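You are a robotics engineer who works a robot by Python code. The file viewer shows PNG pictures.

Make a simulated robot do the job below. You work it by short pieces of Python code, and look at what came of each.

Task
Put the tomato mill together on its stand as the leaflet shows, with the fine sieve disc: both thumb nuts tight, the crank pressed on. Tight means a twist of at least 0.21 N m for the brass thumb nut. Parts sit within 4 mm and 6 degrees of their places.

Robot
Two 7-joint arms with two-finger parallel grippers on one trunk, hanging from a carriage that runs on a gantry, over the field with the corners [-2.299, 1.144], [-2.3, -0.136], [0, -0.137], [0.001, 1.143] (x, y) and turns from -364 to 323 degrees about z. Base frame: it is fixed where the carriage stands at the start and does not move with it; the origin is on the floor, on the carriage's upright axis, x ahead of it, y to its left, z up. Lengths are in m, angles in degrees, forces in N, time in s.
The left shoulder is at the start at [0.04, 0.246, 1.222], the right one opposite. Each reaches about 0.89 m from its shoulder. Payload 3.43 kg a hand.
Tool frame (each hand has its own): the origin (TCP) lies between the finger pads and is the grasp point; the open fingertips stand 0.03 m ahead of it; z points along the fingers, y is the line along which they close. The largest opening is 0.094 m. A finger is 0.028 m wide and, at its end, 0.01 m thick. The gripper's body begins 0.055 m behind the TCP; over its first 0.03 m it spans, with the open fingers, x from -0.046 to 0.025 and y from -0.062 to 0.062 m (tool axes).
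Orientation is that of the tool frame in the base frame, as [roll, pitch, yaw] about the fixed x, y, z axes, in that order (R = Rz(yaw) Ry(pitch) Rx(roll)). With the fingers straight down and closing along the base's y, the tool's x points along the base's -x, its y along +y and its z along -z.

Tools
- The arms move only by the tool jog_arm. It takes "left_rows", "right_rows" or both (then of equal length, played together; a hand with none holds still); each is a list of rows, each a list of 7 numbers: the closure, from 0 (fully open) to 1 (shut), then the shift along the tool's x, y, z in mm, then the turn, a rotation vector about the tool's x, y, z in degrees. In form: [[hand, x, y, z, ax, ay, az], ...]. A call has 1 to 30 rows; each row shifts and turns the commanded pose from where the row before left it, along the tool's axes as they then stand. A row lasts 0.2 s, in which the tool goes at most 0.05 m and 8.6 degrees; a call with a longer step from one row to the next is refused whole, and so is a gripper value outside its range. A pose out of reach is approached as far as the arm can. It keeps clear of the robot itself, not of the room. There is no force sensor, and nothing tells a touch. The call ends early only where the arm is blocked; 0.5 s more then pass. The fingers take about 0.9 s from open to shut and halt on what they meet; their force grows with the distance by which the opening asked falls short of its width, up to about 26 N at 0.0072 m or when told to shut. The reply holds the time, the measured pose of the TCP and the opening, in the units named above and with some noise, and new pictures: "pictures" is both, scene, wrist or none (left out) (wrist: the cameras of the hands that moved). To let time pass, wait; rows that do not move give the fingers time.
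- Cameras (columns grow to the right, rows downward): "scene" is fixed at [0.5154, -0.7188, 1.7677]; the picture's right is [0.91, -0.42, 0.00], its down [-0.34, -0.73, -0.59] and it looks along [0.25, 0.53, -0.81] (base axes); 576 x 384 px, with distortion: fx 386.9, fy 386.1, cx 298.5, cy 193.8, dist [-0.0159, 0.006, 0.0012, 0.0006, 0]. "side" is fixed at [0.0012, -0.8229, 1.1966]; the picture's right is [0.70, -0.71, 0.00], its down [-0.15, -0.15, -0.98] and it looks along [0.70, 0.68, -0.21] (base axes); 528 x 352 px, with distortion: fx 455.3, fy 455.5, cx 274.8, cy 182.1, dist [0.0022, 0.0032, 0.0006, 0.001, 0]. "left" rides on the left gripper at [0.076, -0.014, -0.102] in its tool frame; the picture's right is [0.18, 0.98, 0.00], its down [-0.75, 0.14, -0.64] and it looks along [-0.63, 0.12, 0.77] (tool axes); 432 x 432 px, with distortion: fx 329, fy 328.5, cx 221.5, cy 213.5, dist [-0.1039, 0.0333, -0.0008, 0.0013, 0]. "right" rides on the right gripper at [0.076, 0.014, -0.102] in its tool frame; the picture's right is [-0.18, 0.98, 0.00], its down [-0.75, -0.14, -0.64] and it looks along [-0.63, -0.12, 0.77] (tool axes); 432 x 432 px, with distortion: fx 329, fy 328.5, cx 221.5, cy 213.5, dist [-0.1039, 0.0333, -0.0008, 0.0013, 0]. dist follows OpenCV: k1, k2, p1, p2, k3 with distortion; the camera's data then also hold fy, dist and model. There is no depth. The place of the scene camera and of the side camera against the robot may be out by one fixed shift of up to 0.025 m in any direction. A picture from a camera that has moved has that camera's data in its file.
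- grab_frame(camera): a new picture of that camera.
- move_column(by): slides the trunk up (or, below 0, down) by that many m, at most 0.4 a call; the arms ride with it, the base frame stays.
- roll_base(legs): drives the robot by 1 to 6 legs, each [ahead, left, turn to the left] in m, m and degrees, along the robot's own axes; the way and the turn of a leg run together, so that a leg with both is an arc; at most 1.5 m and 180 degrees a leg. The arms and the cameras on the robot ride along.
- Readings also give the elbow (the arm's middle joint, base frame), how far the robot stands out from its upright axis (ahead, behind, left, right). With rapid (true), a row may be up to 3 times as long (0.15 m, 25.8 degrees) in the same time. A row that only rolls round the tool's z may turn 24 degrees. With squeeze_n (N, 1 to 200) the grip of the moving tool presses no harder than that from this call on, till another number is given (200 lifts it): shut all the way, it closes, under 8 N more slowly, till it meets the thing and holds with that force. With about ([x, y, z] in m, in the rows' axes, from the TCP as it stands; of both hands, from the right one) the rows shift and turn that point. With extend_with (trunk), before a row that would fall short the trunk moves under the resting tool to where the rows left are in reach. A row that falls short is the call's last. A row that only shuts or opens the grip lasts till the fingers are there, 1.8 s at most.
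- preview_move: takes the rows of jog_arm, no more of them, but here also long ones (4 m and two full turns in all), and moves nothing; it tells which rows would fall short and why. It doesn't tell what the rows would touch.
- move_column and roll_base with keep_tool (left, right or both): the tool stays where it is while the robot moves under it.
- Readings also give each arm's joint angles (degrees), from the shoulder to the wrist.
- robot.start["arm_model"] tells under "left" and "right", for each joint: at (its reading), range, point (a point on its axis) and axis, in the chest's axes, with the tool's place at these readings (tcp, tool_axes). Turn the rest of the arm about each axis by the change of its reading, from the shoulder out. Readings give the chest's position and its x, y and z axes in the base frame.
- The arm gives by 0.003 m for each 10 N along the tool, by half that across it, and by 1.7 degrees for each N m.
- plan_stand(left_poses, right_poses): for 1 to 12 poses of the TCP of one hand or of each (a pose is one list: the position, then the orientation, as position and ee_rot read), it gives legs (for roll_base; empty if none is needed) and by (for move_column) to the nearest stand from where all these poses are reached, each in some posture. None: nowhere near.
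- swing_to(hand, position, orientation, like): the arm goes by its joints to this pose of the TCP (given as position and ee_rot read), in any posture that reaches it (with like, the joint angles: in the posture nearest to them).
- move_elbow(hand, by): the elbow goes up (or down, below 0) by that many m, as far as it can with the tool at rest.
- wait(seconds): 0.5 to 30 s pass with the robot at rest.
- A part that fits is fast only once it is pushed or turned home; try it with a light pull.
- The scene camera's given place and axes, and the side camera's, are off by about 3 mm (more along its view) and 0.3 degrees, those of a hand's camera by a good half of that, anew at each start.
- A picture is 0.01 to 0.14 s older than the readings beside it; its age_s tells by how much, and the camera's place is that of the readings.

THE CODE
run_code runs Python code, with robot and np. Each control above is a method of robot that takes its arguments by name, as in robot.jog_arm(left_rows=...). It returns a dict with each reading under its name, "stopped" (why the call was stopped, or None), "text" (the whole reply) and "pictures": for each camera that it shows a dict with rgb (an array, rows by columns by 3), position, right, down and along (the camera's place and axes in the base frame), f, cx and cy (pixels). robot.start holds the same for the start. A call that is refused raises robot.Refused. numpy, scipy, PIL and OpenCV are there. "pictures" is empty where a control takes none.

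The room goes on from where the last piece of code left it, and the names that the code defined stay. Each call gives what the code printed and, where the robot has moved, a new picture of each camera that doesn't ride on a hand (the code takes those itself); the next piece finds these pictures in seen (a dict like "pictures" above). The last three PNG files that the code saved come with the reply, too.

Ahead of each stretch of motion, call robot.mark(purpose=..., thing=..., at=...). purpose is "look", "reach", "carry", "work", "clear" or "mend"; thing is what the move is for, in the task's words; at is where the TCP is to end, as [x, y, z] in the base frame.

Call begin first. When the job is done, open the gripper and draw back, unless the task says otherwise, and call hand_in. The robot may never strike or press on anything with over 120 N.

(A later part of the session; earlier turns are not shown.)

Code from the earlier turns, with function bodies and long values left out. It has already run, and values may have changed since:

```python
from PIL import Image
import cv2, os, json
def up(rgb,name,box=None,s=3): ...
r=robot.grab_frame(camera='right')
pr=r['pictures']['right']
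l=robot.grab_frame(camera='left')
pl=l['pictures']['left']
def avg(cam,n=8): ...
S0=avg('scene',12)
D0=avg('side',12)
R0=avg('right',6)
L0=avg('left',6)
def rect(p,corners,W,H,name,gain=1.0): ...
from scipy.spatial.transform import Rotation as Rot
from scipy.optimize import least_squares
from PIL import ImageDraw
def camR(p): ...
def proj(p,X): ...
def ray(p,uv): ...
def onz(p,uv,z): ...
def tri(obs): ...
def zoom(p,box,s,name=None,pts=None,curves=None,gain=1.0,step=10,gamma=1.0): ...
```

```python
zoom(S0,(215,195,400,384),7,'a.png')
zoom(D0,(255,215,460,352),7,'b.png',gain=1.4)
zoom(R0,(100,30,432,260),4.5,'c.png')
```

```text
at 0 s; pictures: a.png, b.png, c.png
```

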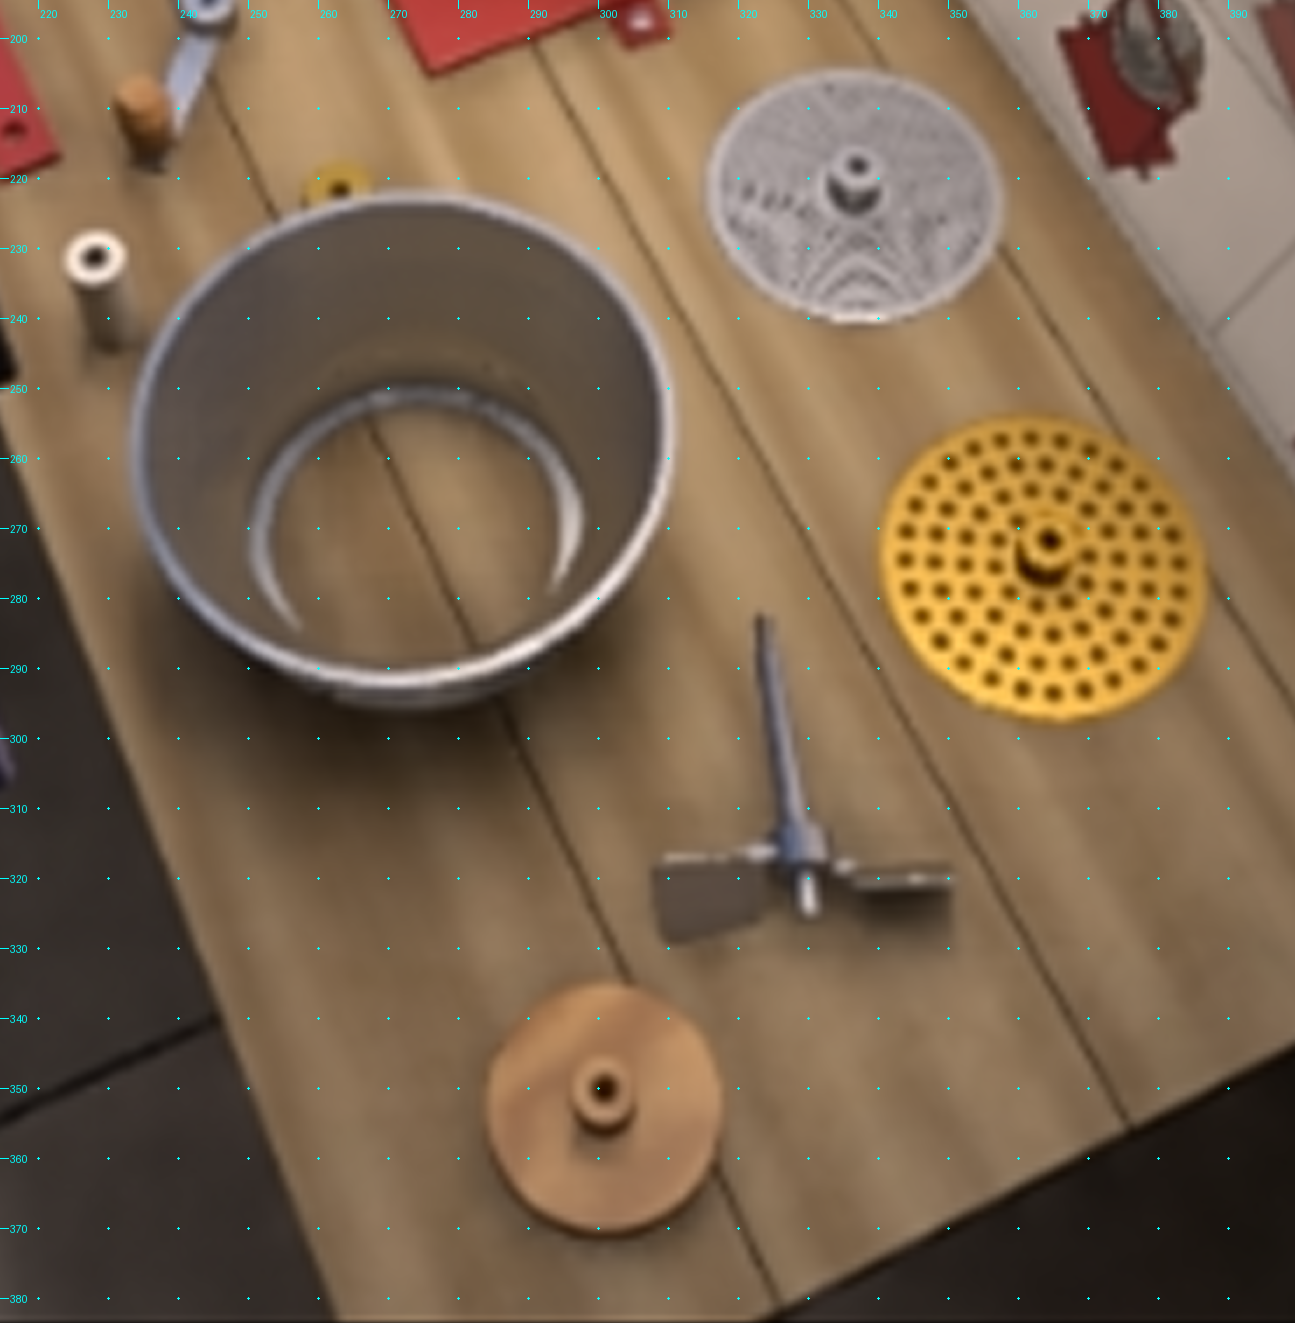

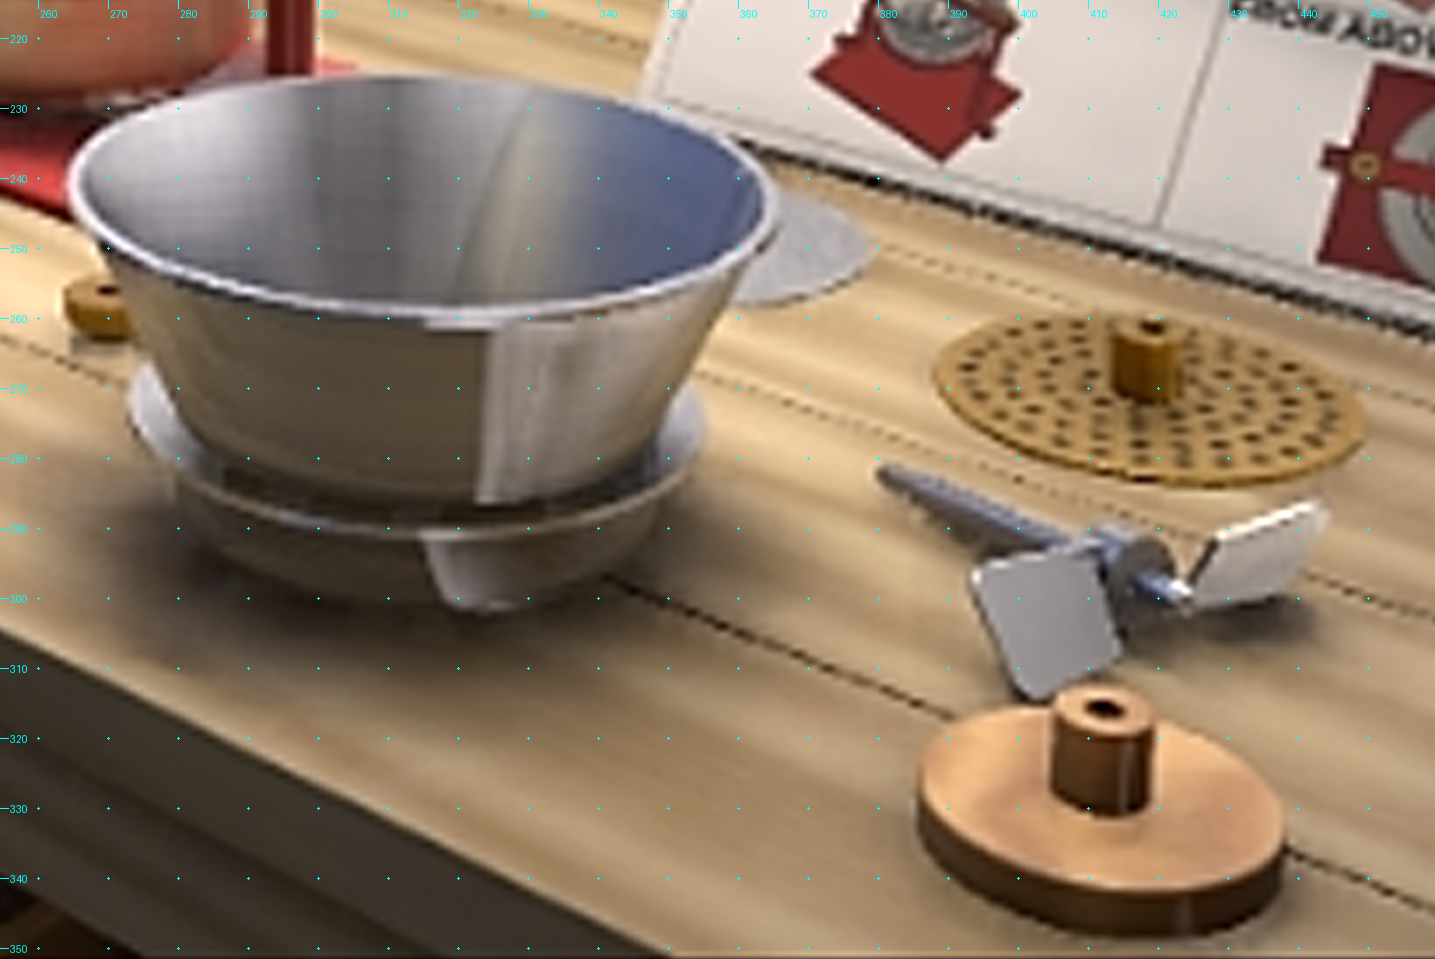

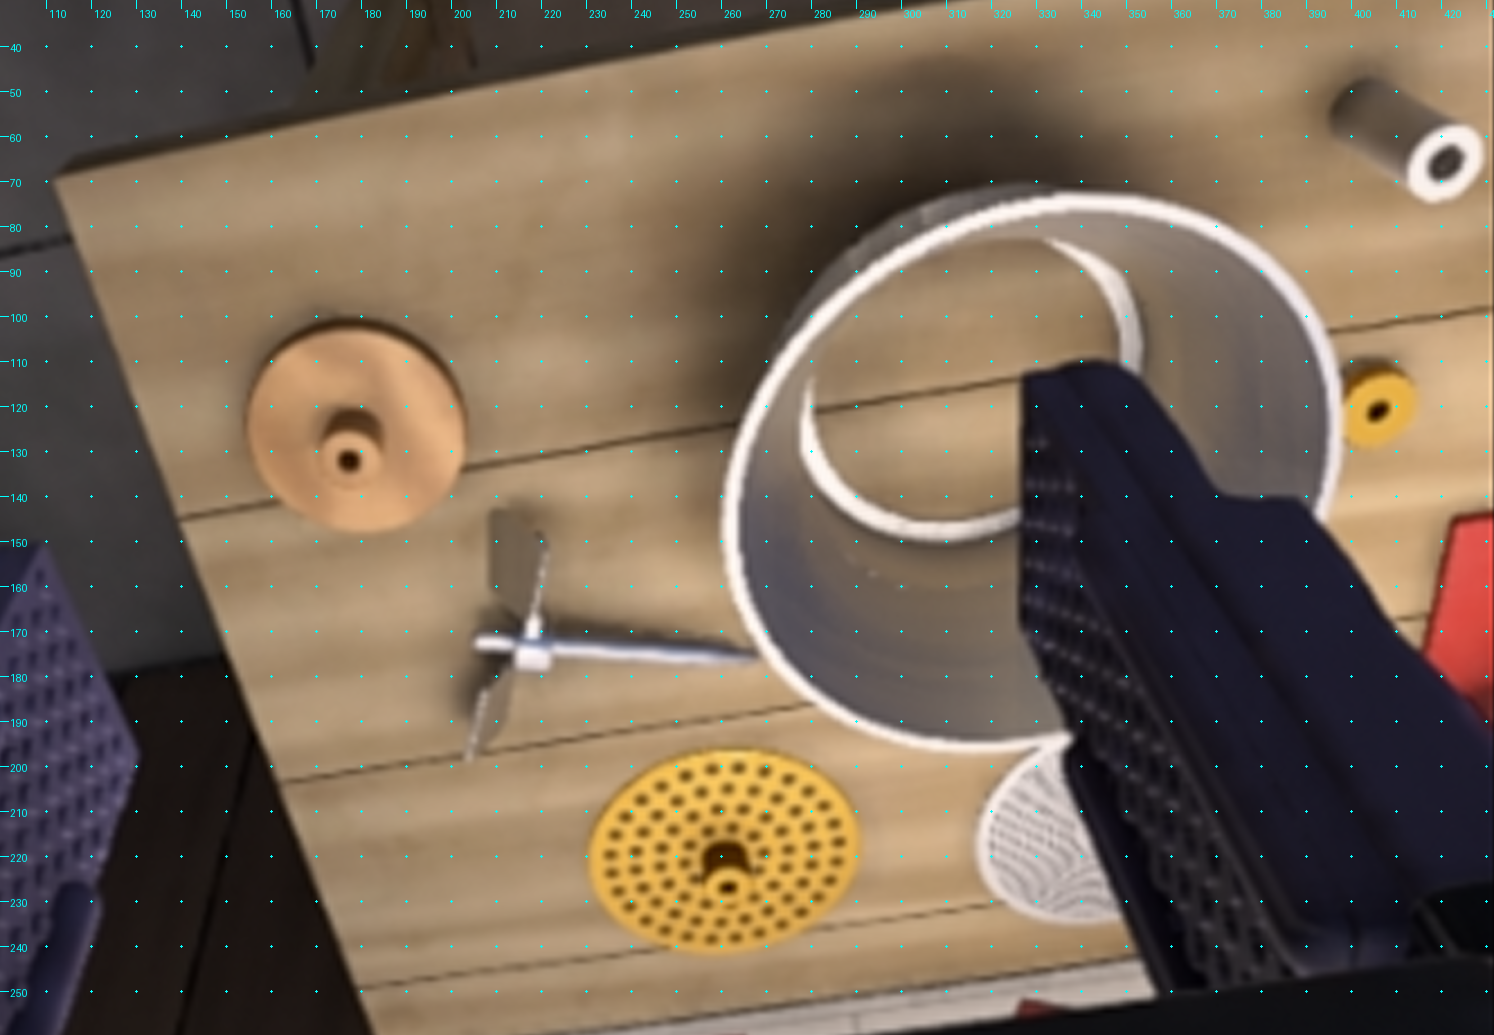

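```python
def Z(box,s): return lambda a,b:np.array([box[0]+(a+.5)/s-.5,box[1]+(b+.5)/s-.5])
s1=Z((180,85),8); d1=Z((135,140),8); l1=Z((20,0),4.5); r1=Z((100,30),4.5); s2=Z((215,195),7); d2=Z((255,215),7)
F={
'bhF':dict(S=s1(109,610),D=d1(113,789),L=l1(1369,175)),
'bhM':dict(S=s1(196,810),D=d1(323,876),L=l1(986,103)),
'bhN':dict(S=s1(296,1027),D=d1(567,978),L=l1(585,40)),
'nutA':dict(S=s1(451,636),D=d1(570,738),L=l1(1021,521)),
'nutB':dict(S=s1(668,1097),D=d1(1083,931),L=l1(279,390),R=r1(1378,411)),
'crank':dict(S=s1(518,878),L=l1(636,403)),
'knob':dict(S=s1(438,988),L=l1(439,245),D=d1(778,824)),
'sleeve':dict(S=s1(388,1172),D=d1(836,891),L=l1(136,35),R=r1(1446,162)),
'pFF':dict(S=s1(527,499),D=d1(586,680),L=l1(1161,689)),
'pNF':dict(S=s1(773,964),R=r1(1453,519)),
'studF':dict(S=s1(724,60),D=d1(812,52)),
'studN':dict(S=s1(984,462),D=d1(1296,122)),
'x1':dict(S=s1(298,489),D=d1(285,717),L=l1(1381,487)),
'x2':dict(S=s1(596,391),D=d1(610,636),L=l1(1253,812)),
'wood':dict(S=s2(604,1088),D=d2(1103,708),R=r1(349,461)),
'coarse':dict(S=s2(1049,540),D=d2(1153,328),R=r1(728,887)),
'pin':dict(S=s2(810,915),D=d2(1187,599),R=r1(476,642)),
'tip':dict(S=s2(763,614),D=d2(880,473)),
'e1':dict(S=s2(780,1308),R=r1(180,520)),
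'e2':dict(S=s2(1132,1131),R=r1(280,784)),
}
C0=dict(S=S0,D=D0,L=L0,R=R0)
def adj(p,dp,dr):
    q=dict(p); R=camR(p); R2=Rot.from_rotvec(dr).as_matrix().T@R   # dr in camera axes
    q['right'],q['down'],q['along']=R2; q['position']=p['position']+R.T@dp   # dp in camera axes
    return q
names=list(F)
X0=np.array([tri([(C0[c],uv) for c,uv in F[n].items()])[0] for n in names])
def cams(x):
    sh=x[:3]; out={}
    for i,c in enumerate('SDLR'):
        q=adj(C0[c],x[3+6*i:6+6*i],x[6+6*i:9+6*i])
        if c in 'SD': q['position']=q['position']+sh
        out[c]=q
    return out
def res(x):
    cs=cams(x); X=x[27:].reshape(-1,3); r=[]
    for n,P in zip(names,X):
        for c,uv in F[n].items(): r+=list((proj(cs[c],P)[0]-uv)/0.3)
    r+=list(x[:3]/0.015)
    for i,c in enumerate('SDLR'):
        k=1 if c in 'SD' else 0.6
        r+=list(x[3+6*i:6+6*i]/(k*np.array([.002,.002,.004])))+list(x[6+6*i:9+6*i]/(k*np.radians(.2)))
    ii=[names.index(n) for n in ['x1','x2','e1','e2']]
    r+=list((X[ii,2]-X[ii,2].mean())/0.0007)
    ii=[names.index(n) for n in ['bhF','bhM','bhN']]
    r+=list((X[ii,2]-X[ii,2].mean())/0.0003)
    return np.array(r)
sol=least_squares(res,np.r_[np.zeros(27),X0.ravel()])
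print(sol.cost,sol.x[:3]); print(sol.x[3:27].reshape(4,6))
CS=cams(sol.x); P=dict(zip(names,sol.x[27:].reshape(-1,3)))
for n in names: print(n,P[n],[ (c,np.round(proj(CS[c],P[n])[0]-uv,1).tolist()) for c,uv in F[n].items()])
```

```text
13.70650040332875 [ 0.0059 -0.0006 -0.0069]
[[ 0.001   0.0005 -0.0009 -0.0008  0.0014 -0.003 ]
 [-0.0011 -0.0001  0.0009 -0.0032 -0.0015 -0.0011]
 [-0.0001 -0.0001 -0.0001 -0.0002 -0.0003  0.0004]
 [ 0.0001  0.0001 -0.0003 -0.0004  0.0004  0.0007]]
bhF [0.5601 0.1653 0.8052] [('S', [-0.1, 0.2]), ('D', [-0.2, -0.1]), ('L', [-0.0, 0.1])]
bhM [0.5631 0.0522 0.8053] [('S', [0.1, 0.1]), ('D', [-0.1, 0.0]), ('L', [0.0, 0.0])]
bhN [ 0.5667 -0.0603  0.8053] [('S', [-0.1, 0.3]), ('D', [-0.1, -0.1]), ('L', [0.0, 0.1])]
nutA [0.6815 0.0895 0.8106] [('S', [0.2, 0.0]), ('D', [-0.0, -0.1]), ('L', [0.0, -0.1])]
nutB [ 0.6786 -0.1488  0.8117] [('S', [-0.1, 0.0]), ('D', [0.3, 0.0]), ('L', [-0.0, 0.1]), ('R', [0.1, -0.2])]
crank [ 0.6635 -0.0369  0.8145] [('S', [0.0, -0.0]), ('L', [-0.0, -0.0])]
knob [ 0.6174 -0.0906  0.8436] [('S', [0.2, -0.4]), ('L', [-0.1, -0.1]), ('D', [-0.1, 0.1])]
sleeve [ 0.5746 -0.1635  0.856 ] [('S', [-0.1, 0.0]), ('D', [-0.2, -0.1]), ('L', [0.0, -0.0]), ('R', [-0.1, 0.1])]
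pFF [0.7372 0.1545 0.8027] [('S', [0.2, -0.1]), ('D', [-0.0, -0.0]), ('L', [-0.0, -0.1])]
pNF [ 0.7386 -0.1039  0.7984] [('S', [0.1, 0.2]), ('R', [0.1, 0.0])]
studF [0.8313 0.1378 1.0134] [('S', [-0.1, -0.1]), ('D', [0.1, 0.1])]
studN [ 0.8315 -0.087   1.0142] [('S', [0.1, 0.1]), ('D', [-0.1, -0.0])]
x1 [0.652  0.2072 0.7965] [('S', [-0.1, -0.2]), ('D', [0.7, 0.2]), ('L', [0.2, -0.2])]
x2 [0.7867 0.207  0.7961] [('S', [-0.1, 0.1]), ('D', [-0.4, 0.1]), ('L', [-0.2, 0.2])]
wood [ 0.6248 -0.5182  0.8305] [('S', [-0.1, 0.0]), ('D', [0.1, 0.0]), ('R', [0.1, 0.0])]
coarse [ 0.8603 -0.4092  0.8208] [('S', [0.0, 0.2]), ('D', [-0.1, 0.0]), ('R', [0.1, 0.1])]
pin [ 0.7162 -0.4931  0.815 ] [('S', [0.2, -0.0]), ('D', [-0.0, -0.1]), ('R', [-0.0, -0.1])]
tip [ 0.7551 -0.3821  0.7999] [('S', [-0.1, -0.1]), ('D', [0.1, 0.0])]
e1 [ 0.6515 -0.5974  0.7964] [('S', [0.0, 0.1]), ('R', [0.1, -0.0])]
e2 [ 0.7848 -0.5981  0.7961] [('S', [-0.0, -0.2]), ('R', [-0.2, -0.0])]
at 0 s; pictures: none, as the robot has not moved
```

```python
def circ(c,r,n=120):
    t=np.linspace(0,2*np.pi,n); return np.c_[c[0]+r*np.cos(t),c[1]+r*np.sin(t),np.full(n,c[2])]
def fitcirc(obs,x0,fix={}):
    def rs(x):
        x=x.copy()
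        for k,v in fix.items(): x[k]=v
        r=[]
        for p,uvs in obs:
            c=proj(p,circ(x[:3],x[3],720))
            for uv in uvs:
                d=np.linalg.norm(c-uv,axis=1); i=min(np.argmin(d),718); t=c[i+1]-c[i]; t/=np.linalg.norm(t)
                r.append(t[0]*(uv-c[i])[1]-t[1]*(uv-c[i])[0])
        return np.array(r)
    s=least_squares(rs,x0,x_scale=0.01); x=s.x
    for k,v in fix.items(): x[k]=v
    return x,np.round(s.fun,1)
S,D,L,R=[CS[c] for c in 'SDLR']
print('hopper rim mid',fitcirc([(S,[s2(*q) for q in [(410,195),(137,450),(400,681),(670,420),(200,600),(600,600),(600,270),(220,265)]]),
 (R,[r1(*q) for q in [(1085,201),(730,530),(1335,425),(980,747),(850,287),(1270,275),(790,680)]]),
 (D,[d2(*q) for q in [(75,185),(772,205),(450,317),(420,77),(200,276),(650,293)]])],np.array([.66,-.28,.88,.09])))
print('hopper rim outer',fitcirc([(S,[s2(*q) for q in [(410,188),(129,450),(400,689),(677,420)]]),
 (R,[r1(*q) for q in [(1085,193),(722,530),(1343,425),(980,753)]]),
 (D,[d2(*q) for q in [(68,187),(780,208)]])],np.array([.66,-.28,.88,.09]),fix={2:0.889}))
print('ledge in',fitcirc([(S,[s2(*q) for q in [(420,406),(270,540),(560,520),(310,453),(520,445),(295,615)]]),
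 (R,[r1(*q) for q in [(940,521),(815,420),(1120,350),(860,495),(1090,272)]])],np.array([.66,-.28,.80,.055])))
print('ledge out',fitcirc([(S,[s2(*q) for q in [(420,389),(251,540),(583,520)]]),
 (R,[r1(*q) for q in [(940,542),(800,420),(1142,350),(850,510)]])],np.array([.66,-.28,.80,.055])))
print('ring out',fitcirc([(S,[s1(*q) for q in [(855,282),(624,450),(1081,445),(850,616),(700,575),(1020,335)]]),
 (L,[l1(*q) for q in [(730,836),(480,1010),(1003,1030),(560,890),(920,900),(540,1140)]]),
 (D,[d1(*q) for q in [(787,380),(1040,315),(1040,418),(900,410)]])],np.array([.83,.025,.92,.085])))
print('ring in',fitcirc([(S,[s1(*q) for q in [(855,312),(668,450),(1037,445),(850,582)]]),
 (L,[l1(*q) for q in [(730,883),(532,1010),(955,1040),(760,1188)]]),
 (D,[d1(*q) for q in [(843,378),(1243,375),(1040,331),(1040,404)]])],np.array([.83,.025,.92,.07])))
print('fine disc',fitcirc([(S,[s1(*q) for q in [(1250,957),(1086,1100),(1428,1110),(1260,1250),(1130,1005),(1385,1203)]]),
 (R,[r1(*q) for q in [(975,845),(1080,924),(1010,770)]]),(D,[d2(*q) for q in [(876,252),(780,305)]])],np.array([.83,-.25,.80,.06])))
print('coarse disc',fitcirc([(S,[s2(*q) for q in [(1030,414),(879,560),(1209,575),(1055,721)]]),
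 (R,[r1(*q) for q in [(730,749),(588,860),(860,845),(720,953)]]),(D,[d2(*q) for q in [(932,375),(1368,423),(1200,482)]])],np.array([.86,-.41,.80,.06])))
print('fine hole',onz(S,s1(1260,1069),0.8208))
print('wood',fitcirc([(S,[s2(*q) for q in [(604,982),(487,1105),(723,1105),(604,1228)]]),
 (R,[r1(*q) for q in [(350,327),(247,430),(466,430),(360,533)]]),(D,[d2(*q) for q in [(917,780),(1286,825),(1140,892)]])],np.array([.62,-.52,.81,.04])))
```

```text
hopper rim mid (array([ 0.65  , -0.2982,  0.8927,  0.0946]), array([ 0.3, -0. ,  0.1, -0.2, -0.1,  0.3, -0.3,  0.5,  0.1, -0.4,  0.4, -0. ,  0.3, -0.6,  0.5, -0. , -0.4,  0.4, -0.3, -0.4,  0. ]))
hopper rim outer (array([ 0.6516, -0.2966,  0.889 ,  0.0976]), array([ 0.3,  0.5,  0.3, -0.7, -0.3,  0.3,  0.1,  0.5, -0.4, -0.5]))
ledge in (array([ 0.6497, -0.2972,  0.7986,  0.0557]), array([-0.3,  0. , -0.1, -0.4, -0.4, -0.2,  0.2, -0.1,  0.2,  0.2,  0.3]))
ledge out (array([ 0.6509, -0.2963,  0.8005,  0.0625]), array([-0.8,  0.4,  0.3,  0.4, -0.3,  0.1, -0.1]))
ring out (array([0.8302, 0.025 , 0.9206, 0.0848]), array([-0.3, -0.2,  0.4,  0.7,  0.4, -0.2,  0.8,  0.3, -0. , -1.1,  0.1, -0. ,  0. , -0.6, -0.8, -0.7]))
ring in (array([0.8304, 0.0248, 0.9196, 0.0685]), array([-0.2, -0.1,  0.3,  0.5, -0.1,  0.1,  0.6, -0.5, -0.7,  0. , -1. , -1.4]))
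fine disc (array([ 0.8756, -0.2322,  0.7979,  0.0623]), array([ 0.2,  0.1, -0.1, -0.1, -0.3, -0.5,  0.1,  0.1,  0. ,  0.2,  0.2]))
coarse disc (array([ 0.8609, -0.4088,  0.7997,  0.0623]), array([ 0.2, -0.1,  0.3, -0.1, -0.1,  0.1, -0.3, -0.2,  0.4, -0.1, -0.1]))
fine hole [ 0.8741 -0.2327  0.8208]
wood (array([ 0.6252, -0.5179,  0.8089,  0.0399]), array([-0.1, -0.4,  0. , -0.4,  0.6,  0. , -0. ,  0. , -0.1,  0.2, -0.1]))
at 0 s; pictures: none, as the robot has not moved
```

```python
def sil(p,uv,c):
    d=ray(p,uv); o=p['position']; t=np.dot(np.array(c[:2])-o[:2],d[:2])/np.dot(d[:2],d[:2]); X=o+t*d
    n=np.array([d[1],-d[0]])/np.linalg.norm(d[:2])
    return np.round([np.dot(X[:2]-c[:2],n),X[2]],4)
def front(p,uv,c,r):
    d=ray(p,uv); o=p['position']; a=d[:2]@d[:2]; e=o[:2]-np.array(c[:2]); b=2*e@d[:2]; cc=e@e-r*r
    t=(-b-np.sqrt(max(b*b-4*a*cc,0)))/(2*a); return (o+t*d)
hc=np.array([0.650,-0.2978])
for nm,q in dict(rimL=(68,187),rimR=(780,208),wallL=(100,250),wallL2=(165,385),wallR=(745,268),wallR2=(678,390),flL=(127,410),flR=(707,430),lowL=(178,495),lowR=(655,525)).items(): print(nm,sil(D,d2(*q),hc))
print('flange front top',front(D,d2(420,531),hc,0.078),'under',front(D,d2(420,540),hc,0.078),'bottom',front(D,d2(430,612),hc,0.064))
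print('wall-flange',front(D,d2(420,503),hc,0.070))
for nm,q in dict(a=(792,900),b=(883,900),c=(797,1105),d=(881,1105)).items(): print('sleeve',sil(D,d1(*q),P['sleeve']))
print(front(D,d1(838,1124),P['sleeve'],0.011))
for nm,q in dict(a=(521,750),b=(617,750),c=(535,775),d=(605,775)).items(): print('nutA',sil(D,d1(*q),P['nutA']))
print(front(D,d1(570,786),P['nutA'],0.014),front(D,d1(570,755),P['nutA'],0.014))
for nm,q in dict(a=(1267,200),b=(1328,200),c=(1285,150),d=(1308,150),e=(1296,120),f=(1296,198)).items(): print('postN',sil(D,d1(*q),P['studN']))
for nm,q in dict(a=(793,120),b=(842,120),e=(812,50),f=(815,118)).items(): print('postF',sil(D,d1(*q),P['studF']))
for nm,q in dict(a=(1110,340),b=(1183,345),e=(1112,390),f=(1180,393)).items(): print('coarse hub',sil(D,d2(*q),P['coarse']))
for nm,q in dict(a=(1051,710),b=(1155,712),e=(1051,792),f=(1153,795)).items(): print('wood hub',sil(D,d2(*q),P['wood']))
for nm,q in dict(a=(737,860),b=(824,860),e=(752,970),f=(778,815)).items(): print('knob',sil(D,d1(*q),P['knob']))
def dia(p,a,b,z): return np.linalg.norm(onz(p,a,z)-onz(p,b,z))
print('nutA dia',dia(L,l1(975,520),l1(1068,520),.8106),'hole',dia(L,l1(1009,520),l1(1034,520),.8106))
print('crank hub',dia(L,l1(597,403),l1(677,403),.8145),'hole',dia(L,l1(624,403),l1(648,403),.8145))
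print('bridge holes',dia(L,l1(965,103),l1(1008,103),.8053),dia(L,l1(567,40),l1(604,40),.8053),dia(L,l1(1352,175),l1(1386,175),.8053))
print('bridge corners',[onz(L,l1(*q),.8053) for q in [(1443,136),(1411,236),(519,86)]])
print('sleeve', dia(R,r1(1409,162),r1(1484,162),.856),dia(R,r1(1428,162),r1(1465,162),.856))
print('crank arm',dia(L,l1(545,310),l1(573,283),.803))
for nm,(a,b,c) in dict(b1=((653,866),(973,570),(548,541)),b2=((668,943),(1030,703),(489,509)),b3=((952,878),(1318,503),(468,762)),hub=((803,843),(1128,555),(533,655))).items():
    print(nm,tri([(S,s2(*a)),(D,d2(*b)),(R,r1(*c))]))
zoom(R0,(190,130,280,210),14,'c.png',step=5)
zoom(D0,(370,270,455,325),16,'b.png',gain=1.4,step=5)
zoom(S0,(300,275,360,335),18,'a.png',step=5)
```

```text
rimL [-0.0962  0.8918]
rimR [0.0963 0.8925]
wallL [-0.0876  0.8732]
wallL2 [-0.0696  0.833 ]
wallR [0.0878 0.8745]
wallR2 [0.0714 0.8374]
flL [-0.0802  0.8259]
flR [0.0796 0.8267]
lowL [-0.0659  0.8   ]
lowR [0.0665 0.797 ]
flange front top [ 0.5906 -0.3484  0.8273] under [ 0.5906 -0.3484  0.8248] bottom [ 0.6035 -0.3418  0.7979]
wall-flange [ 0.5967 -0.3432  0.8311]
sleeve [-0.0106  0.8538]
sleeve [0.0123 0.8531]
sleeve [-0.0104  0.7984]
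sleeve [0.011  0.7977]
[ 0.5674 -0.1718  0.7978]
nutA [-0.0157  0.8073]
nutA [0.0149 0.8057]
nutA [-0.0115  0.7986]
nutA [0.0108 0.7973]
[0.6728 0.0785 0.7991] [0.6731 0.0783 0.8094]
postN [-0.0084  0.9898]
postN [0.0104 0.99  ]
postN [-0.003   1.0054]
postN [0.004  1.0054]
postN [0.0003 1.0147]
postN [0.0005 0.9905]
postF [-0.0074  0.9898]
postF [0.0097 0.9896]
postF [-0.0004  1.0143]
postF [0.0003 0.9904]
coarse hub [-0.0118  0.8155]
coarse hub [0.009  0.8167]
coarse hub [-0.0102  0.7996]
coarse hub [0.0092 0.8013]
wood hub [-0.0112  0.8281]
wood hub [0.0109 0.8315]
wood hub [-0.01   0.808]
wood hub [0.0118 0.8113]
knob [-0.0113  0.8339]
knob [0.0126 0.8331]
knob [-0.0079  0.8016]
knob [0.0002 0.8465]
nutA dia 0.030339448345321166 hole 0.008155159665659162
crank hub 0.02486720060789157 hole 0.007460254864930044
bridge holes 0.012103281388269927 0.010297546963647958 0.009972290900925829
bridge corners [array([0.5455, 0.1826, 0.8053]), array([0.5734, 0.1837, 0.8053]), array([ 0.5813, -0.078 ,  0.8053])]
sleeve 0.023449304157219086 0.011568553332464336
crank arm 0.012469916591827196
b1 (array([ 0.6727, -0.4569,  0.825 ]), array([-0.0128, -0.3143, -0.5151,  0.2724, -0.4952,  0.4027]))
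b2 (array([ 0.6687, -0.4776,  0.7991]), array([-0.159 ,  0.4428,  0.1165, -0.0602,  0.3447,  0.0927]))
b3 (array([ 0.7628, -0.5055,  0.8296]), array([-0.1539, -0.1231,  0.4993, -0.1747,  0.2497, -0.349 ]))
hub (array([ 0.7255, -0.4717,  0.8166]), array([ 0.4906,  0.4953, -0.3085, -0.2019,  0.1247, -0.1276]))
at 0 s; pictures: c.png, b.png, a.png
```

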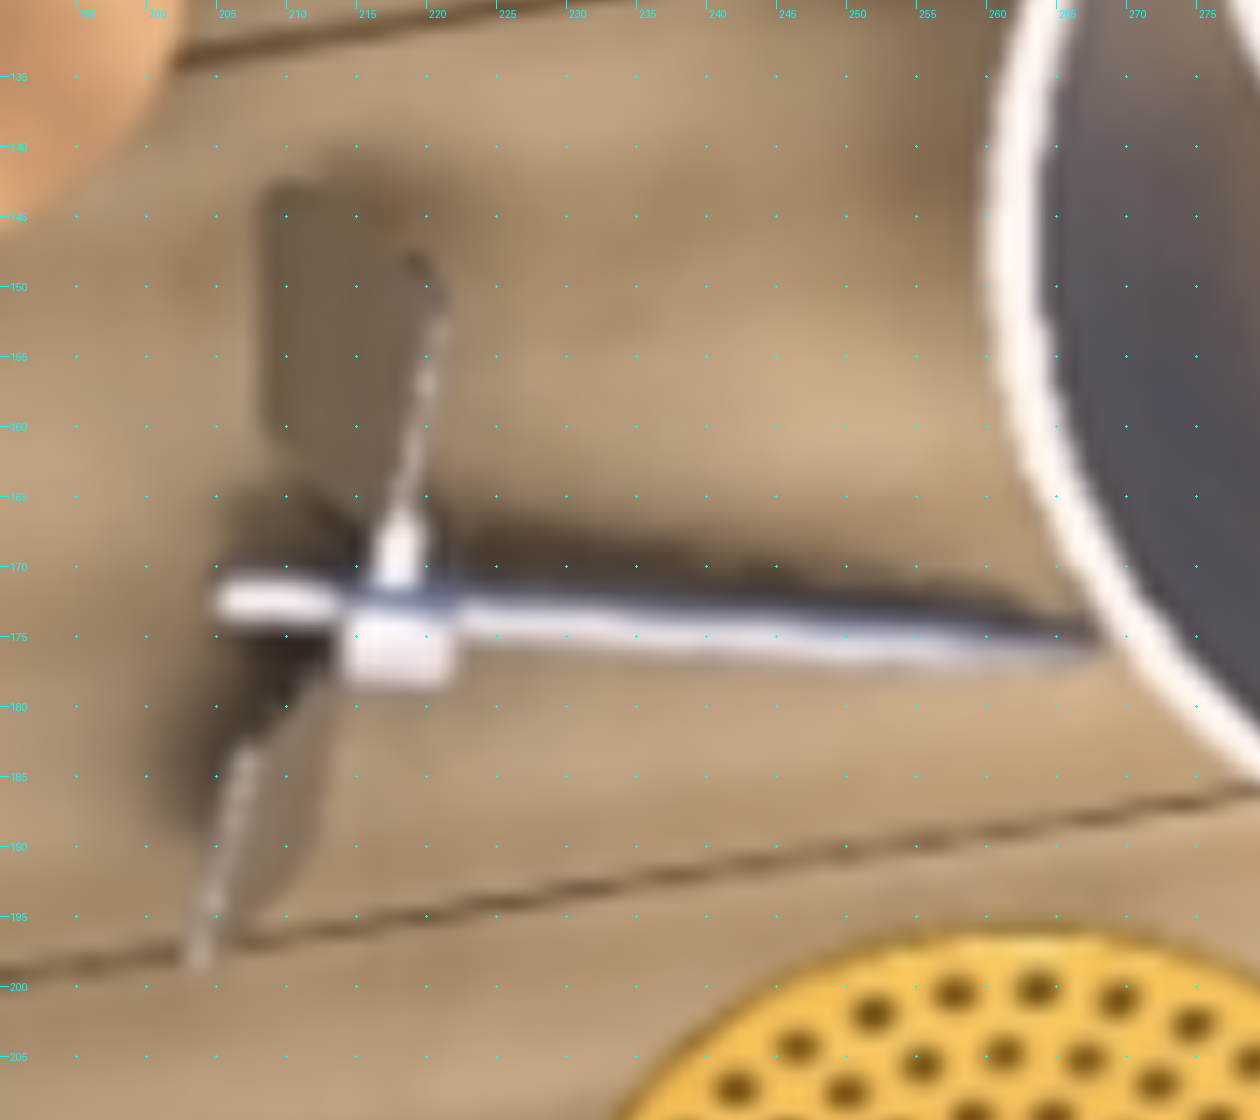

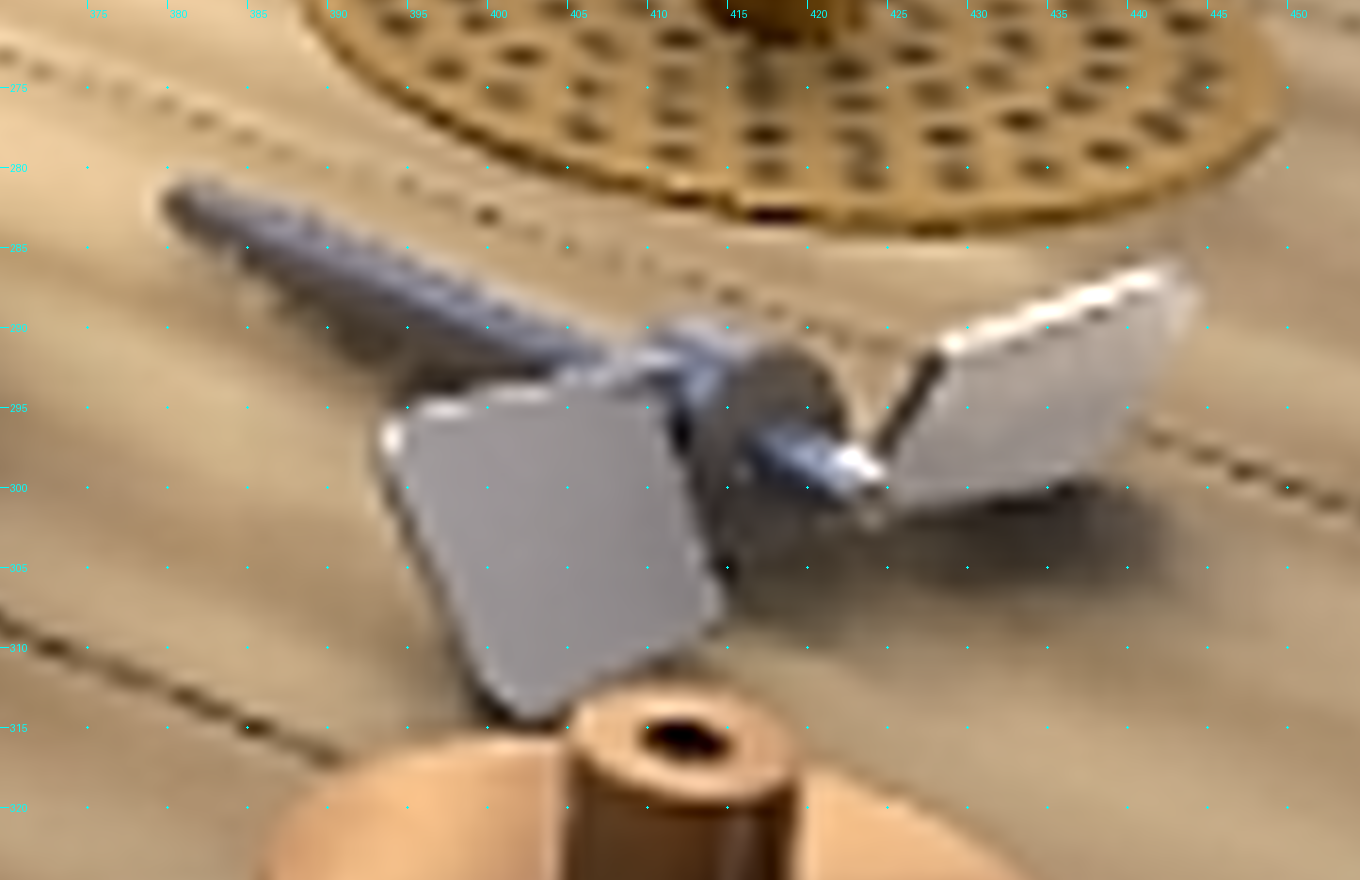

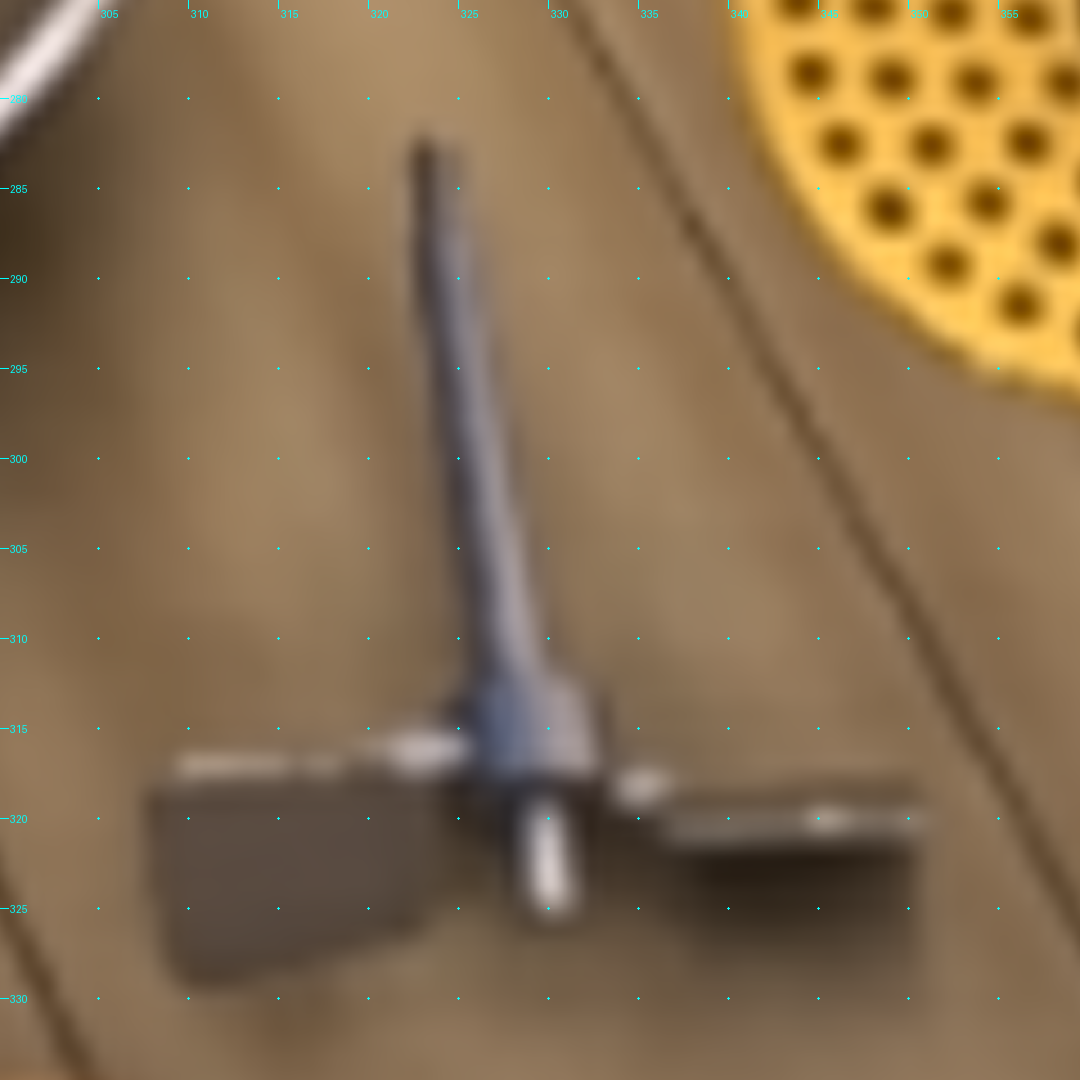

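```python
zoom(D0,(120,0,375,120),6,'b.png',gain=2.5,gamma=0.8)
zoom(S0,(80,200,240,330),8,'a.png',gain=2.0,gamma=0.8)
AM=robot.start['arm_model']
def fk(hand,q,full=False):
    m=AM[hand]; T=np.eye(4); pts=[]; axs=[]
    for i in range(7):
        a=np.array(m['axis'][i]); a/=np.linalg.norm(a); p=np.array(m['point'][i])
        pts.append(T[:3,:3]@p+T[:3,3]); axs.append(T[:3,:3]@a)
        Ri=Rot.from_rotvec(a*np.radians(q[i]-m['at'][i])).as_matrix()
        Ti=np.eye(4); Ti[:3,:3]=Ri; Ti[:3,3]=p-Ri@p; T=T@Ti
    Rt=T[:3,:3]@np.array(m['tool_axes']).T; pt=T[:3,:3]@np.array(m['tcp'])+T[:3,3]
    return (pt,Rt,np.array(pts),np.array(axs)) if full else (pt,Rt)
for h in ['left','right']:
    pt,Rt,pts,axs=fk(h,np.zeros(7),True); print(h,pt,'\n',Rt,'\n',pts,'\n',axs)
def DN(yaw):  # fingers down; tool x (camera side) points to azimuth yaw
    c,s=np.cos(np.radians(yaw)),np.sin(np.radians(yaw))
    return np.array([[c,s,0],[s,-c,0],[0,0,-1.]])
def eul(Rm): return Rot.from_matrix(Rm).as_euler('xyz',degrees=True).tolist()
print(eul(DN(180)))
poses=[[0.8304,0.025,0.93]+eul(DN(180)),[0.8304,0.138,1.03]+eul(DN(180)),[0.8304,-0.087,1.03]+eul(DN(180)),[0.8756,-0.232,0.83]+eul(DN(180)),[0.563,0.052,0.83]+eul(DN(180)),[0.65,-0.298,0.9]+eul(DN(180))]
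print(robot.plan_stand(right_poses=poses)['text'])
print(robot.plan_stand(left_poses=poses)['text'])
```

```text
left [ 0.0399  0.2461 -0.8899] 
 [[-1.      0.0001  0.    ]
 [ 0.0001  1.      0.0002]
 [-0.      0.0002 -1.    ]] 
 [[ 0.04    0.1732  0.    ]
 [ 0.04    0.2462  0.    ]
 [ 0.04    0.2462 -0.1017]
 [ 0.0713  0.2461 -0.3388]
 [ 0.04    0.2461 -0.6218]
 [ 0.04    0.2461 -0.6999]
 [ 0.0399  0.2462 -0.7549]] 
 [[ 0.     -1.      0.    ]
 [ 1.      0.     -0.0001]
 [ 0.0001 -0.0001  1.    ]
 [-0.     -1.     -0.0001]
 [ 1.     -0.0001 -0.0001]
 [-0.0001 -1.     -0.0001]
 [-0.     -0.0002  1.    ]]
right [ 0.0401 -0.2463 -0.89  ] 
 [[-1.     -0.0002  0.0001]
 [-0.0002  1.     -0.    ]
 [-0.0001 -0.     -1.    ]] 
 [[ 0.04   -0.1732  0.    ]
 [ 0.04   -0.2462  0.    ]
 [ 0.04   -0.2462 -0.1017]
 [ 0.0713 -0.2462 -0.3388]
 [ 0.04   -0.2462 -0.6219]
 [ 0.04   -0.2462 -0.7   ]
 [ 0.0401 -0.2462 -0.755 ]] 
 [[ 0.     -1.      0.    ]
 [-1.      0.     -0.0001]
 [ 0.0002  0.     -1.    ]
 [ 0.0001 -1.     -0.    ]
 [-1.     -0.0001 -0.0001]
 [ 0.0001 -1.      0.0001]
 [ 0.0001 -0.     -1.    ]]
[180.0, 0.0, 180.0]
legs: [[0.0, 0.0, 60.0]]
by: -0.1
legs: [[-0.0001, -0.1338, 0.0], [0.0, 0.0, -90.0]]
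by: 0.0
at 0 s; pictures: scene, side, b.png, a.png
```

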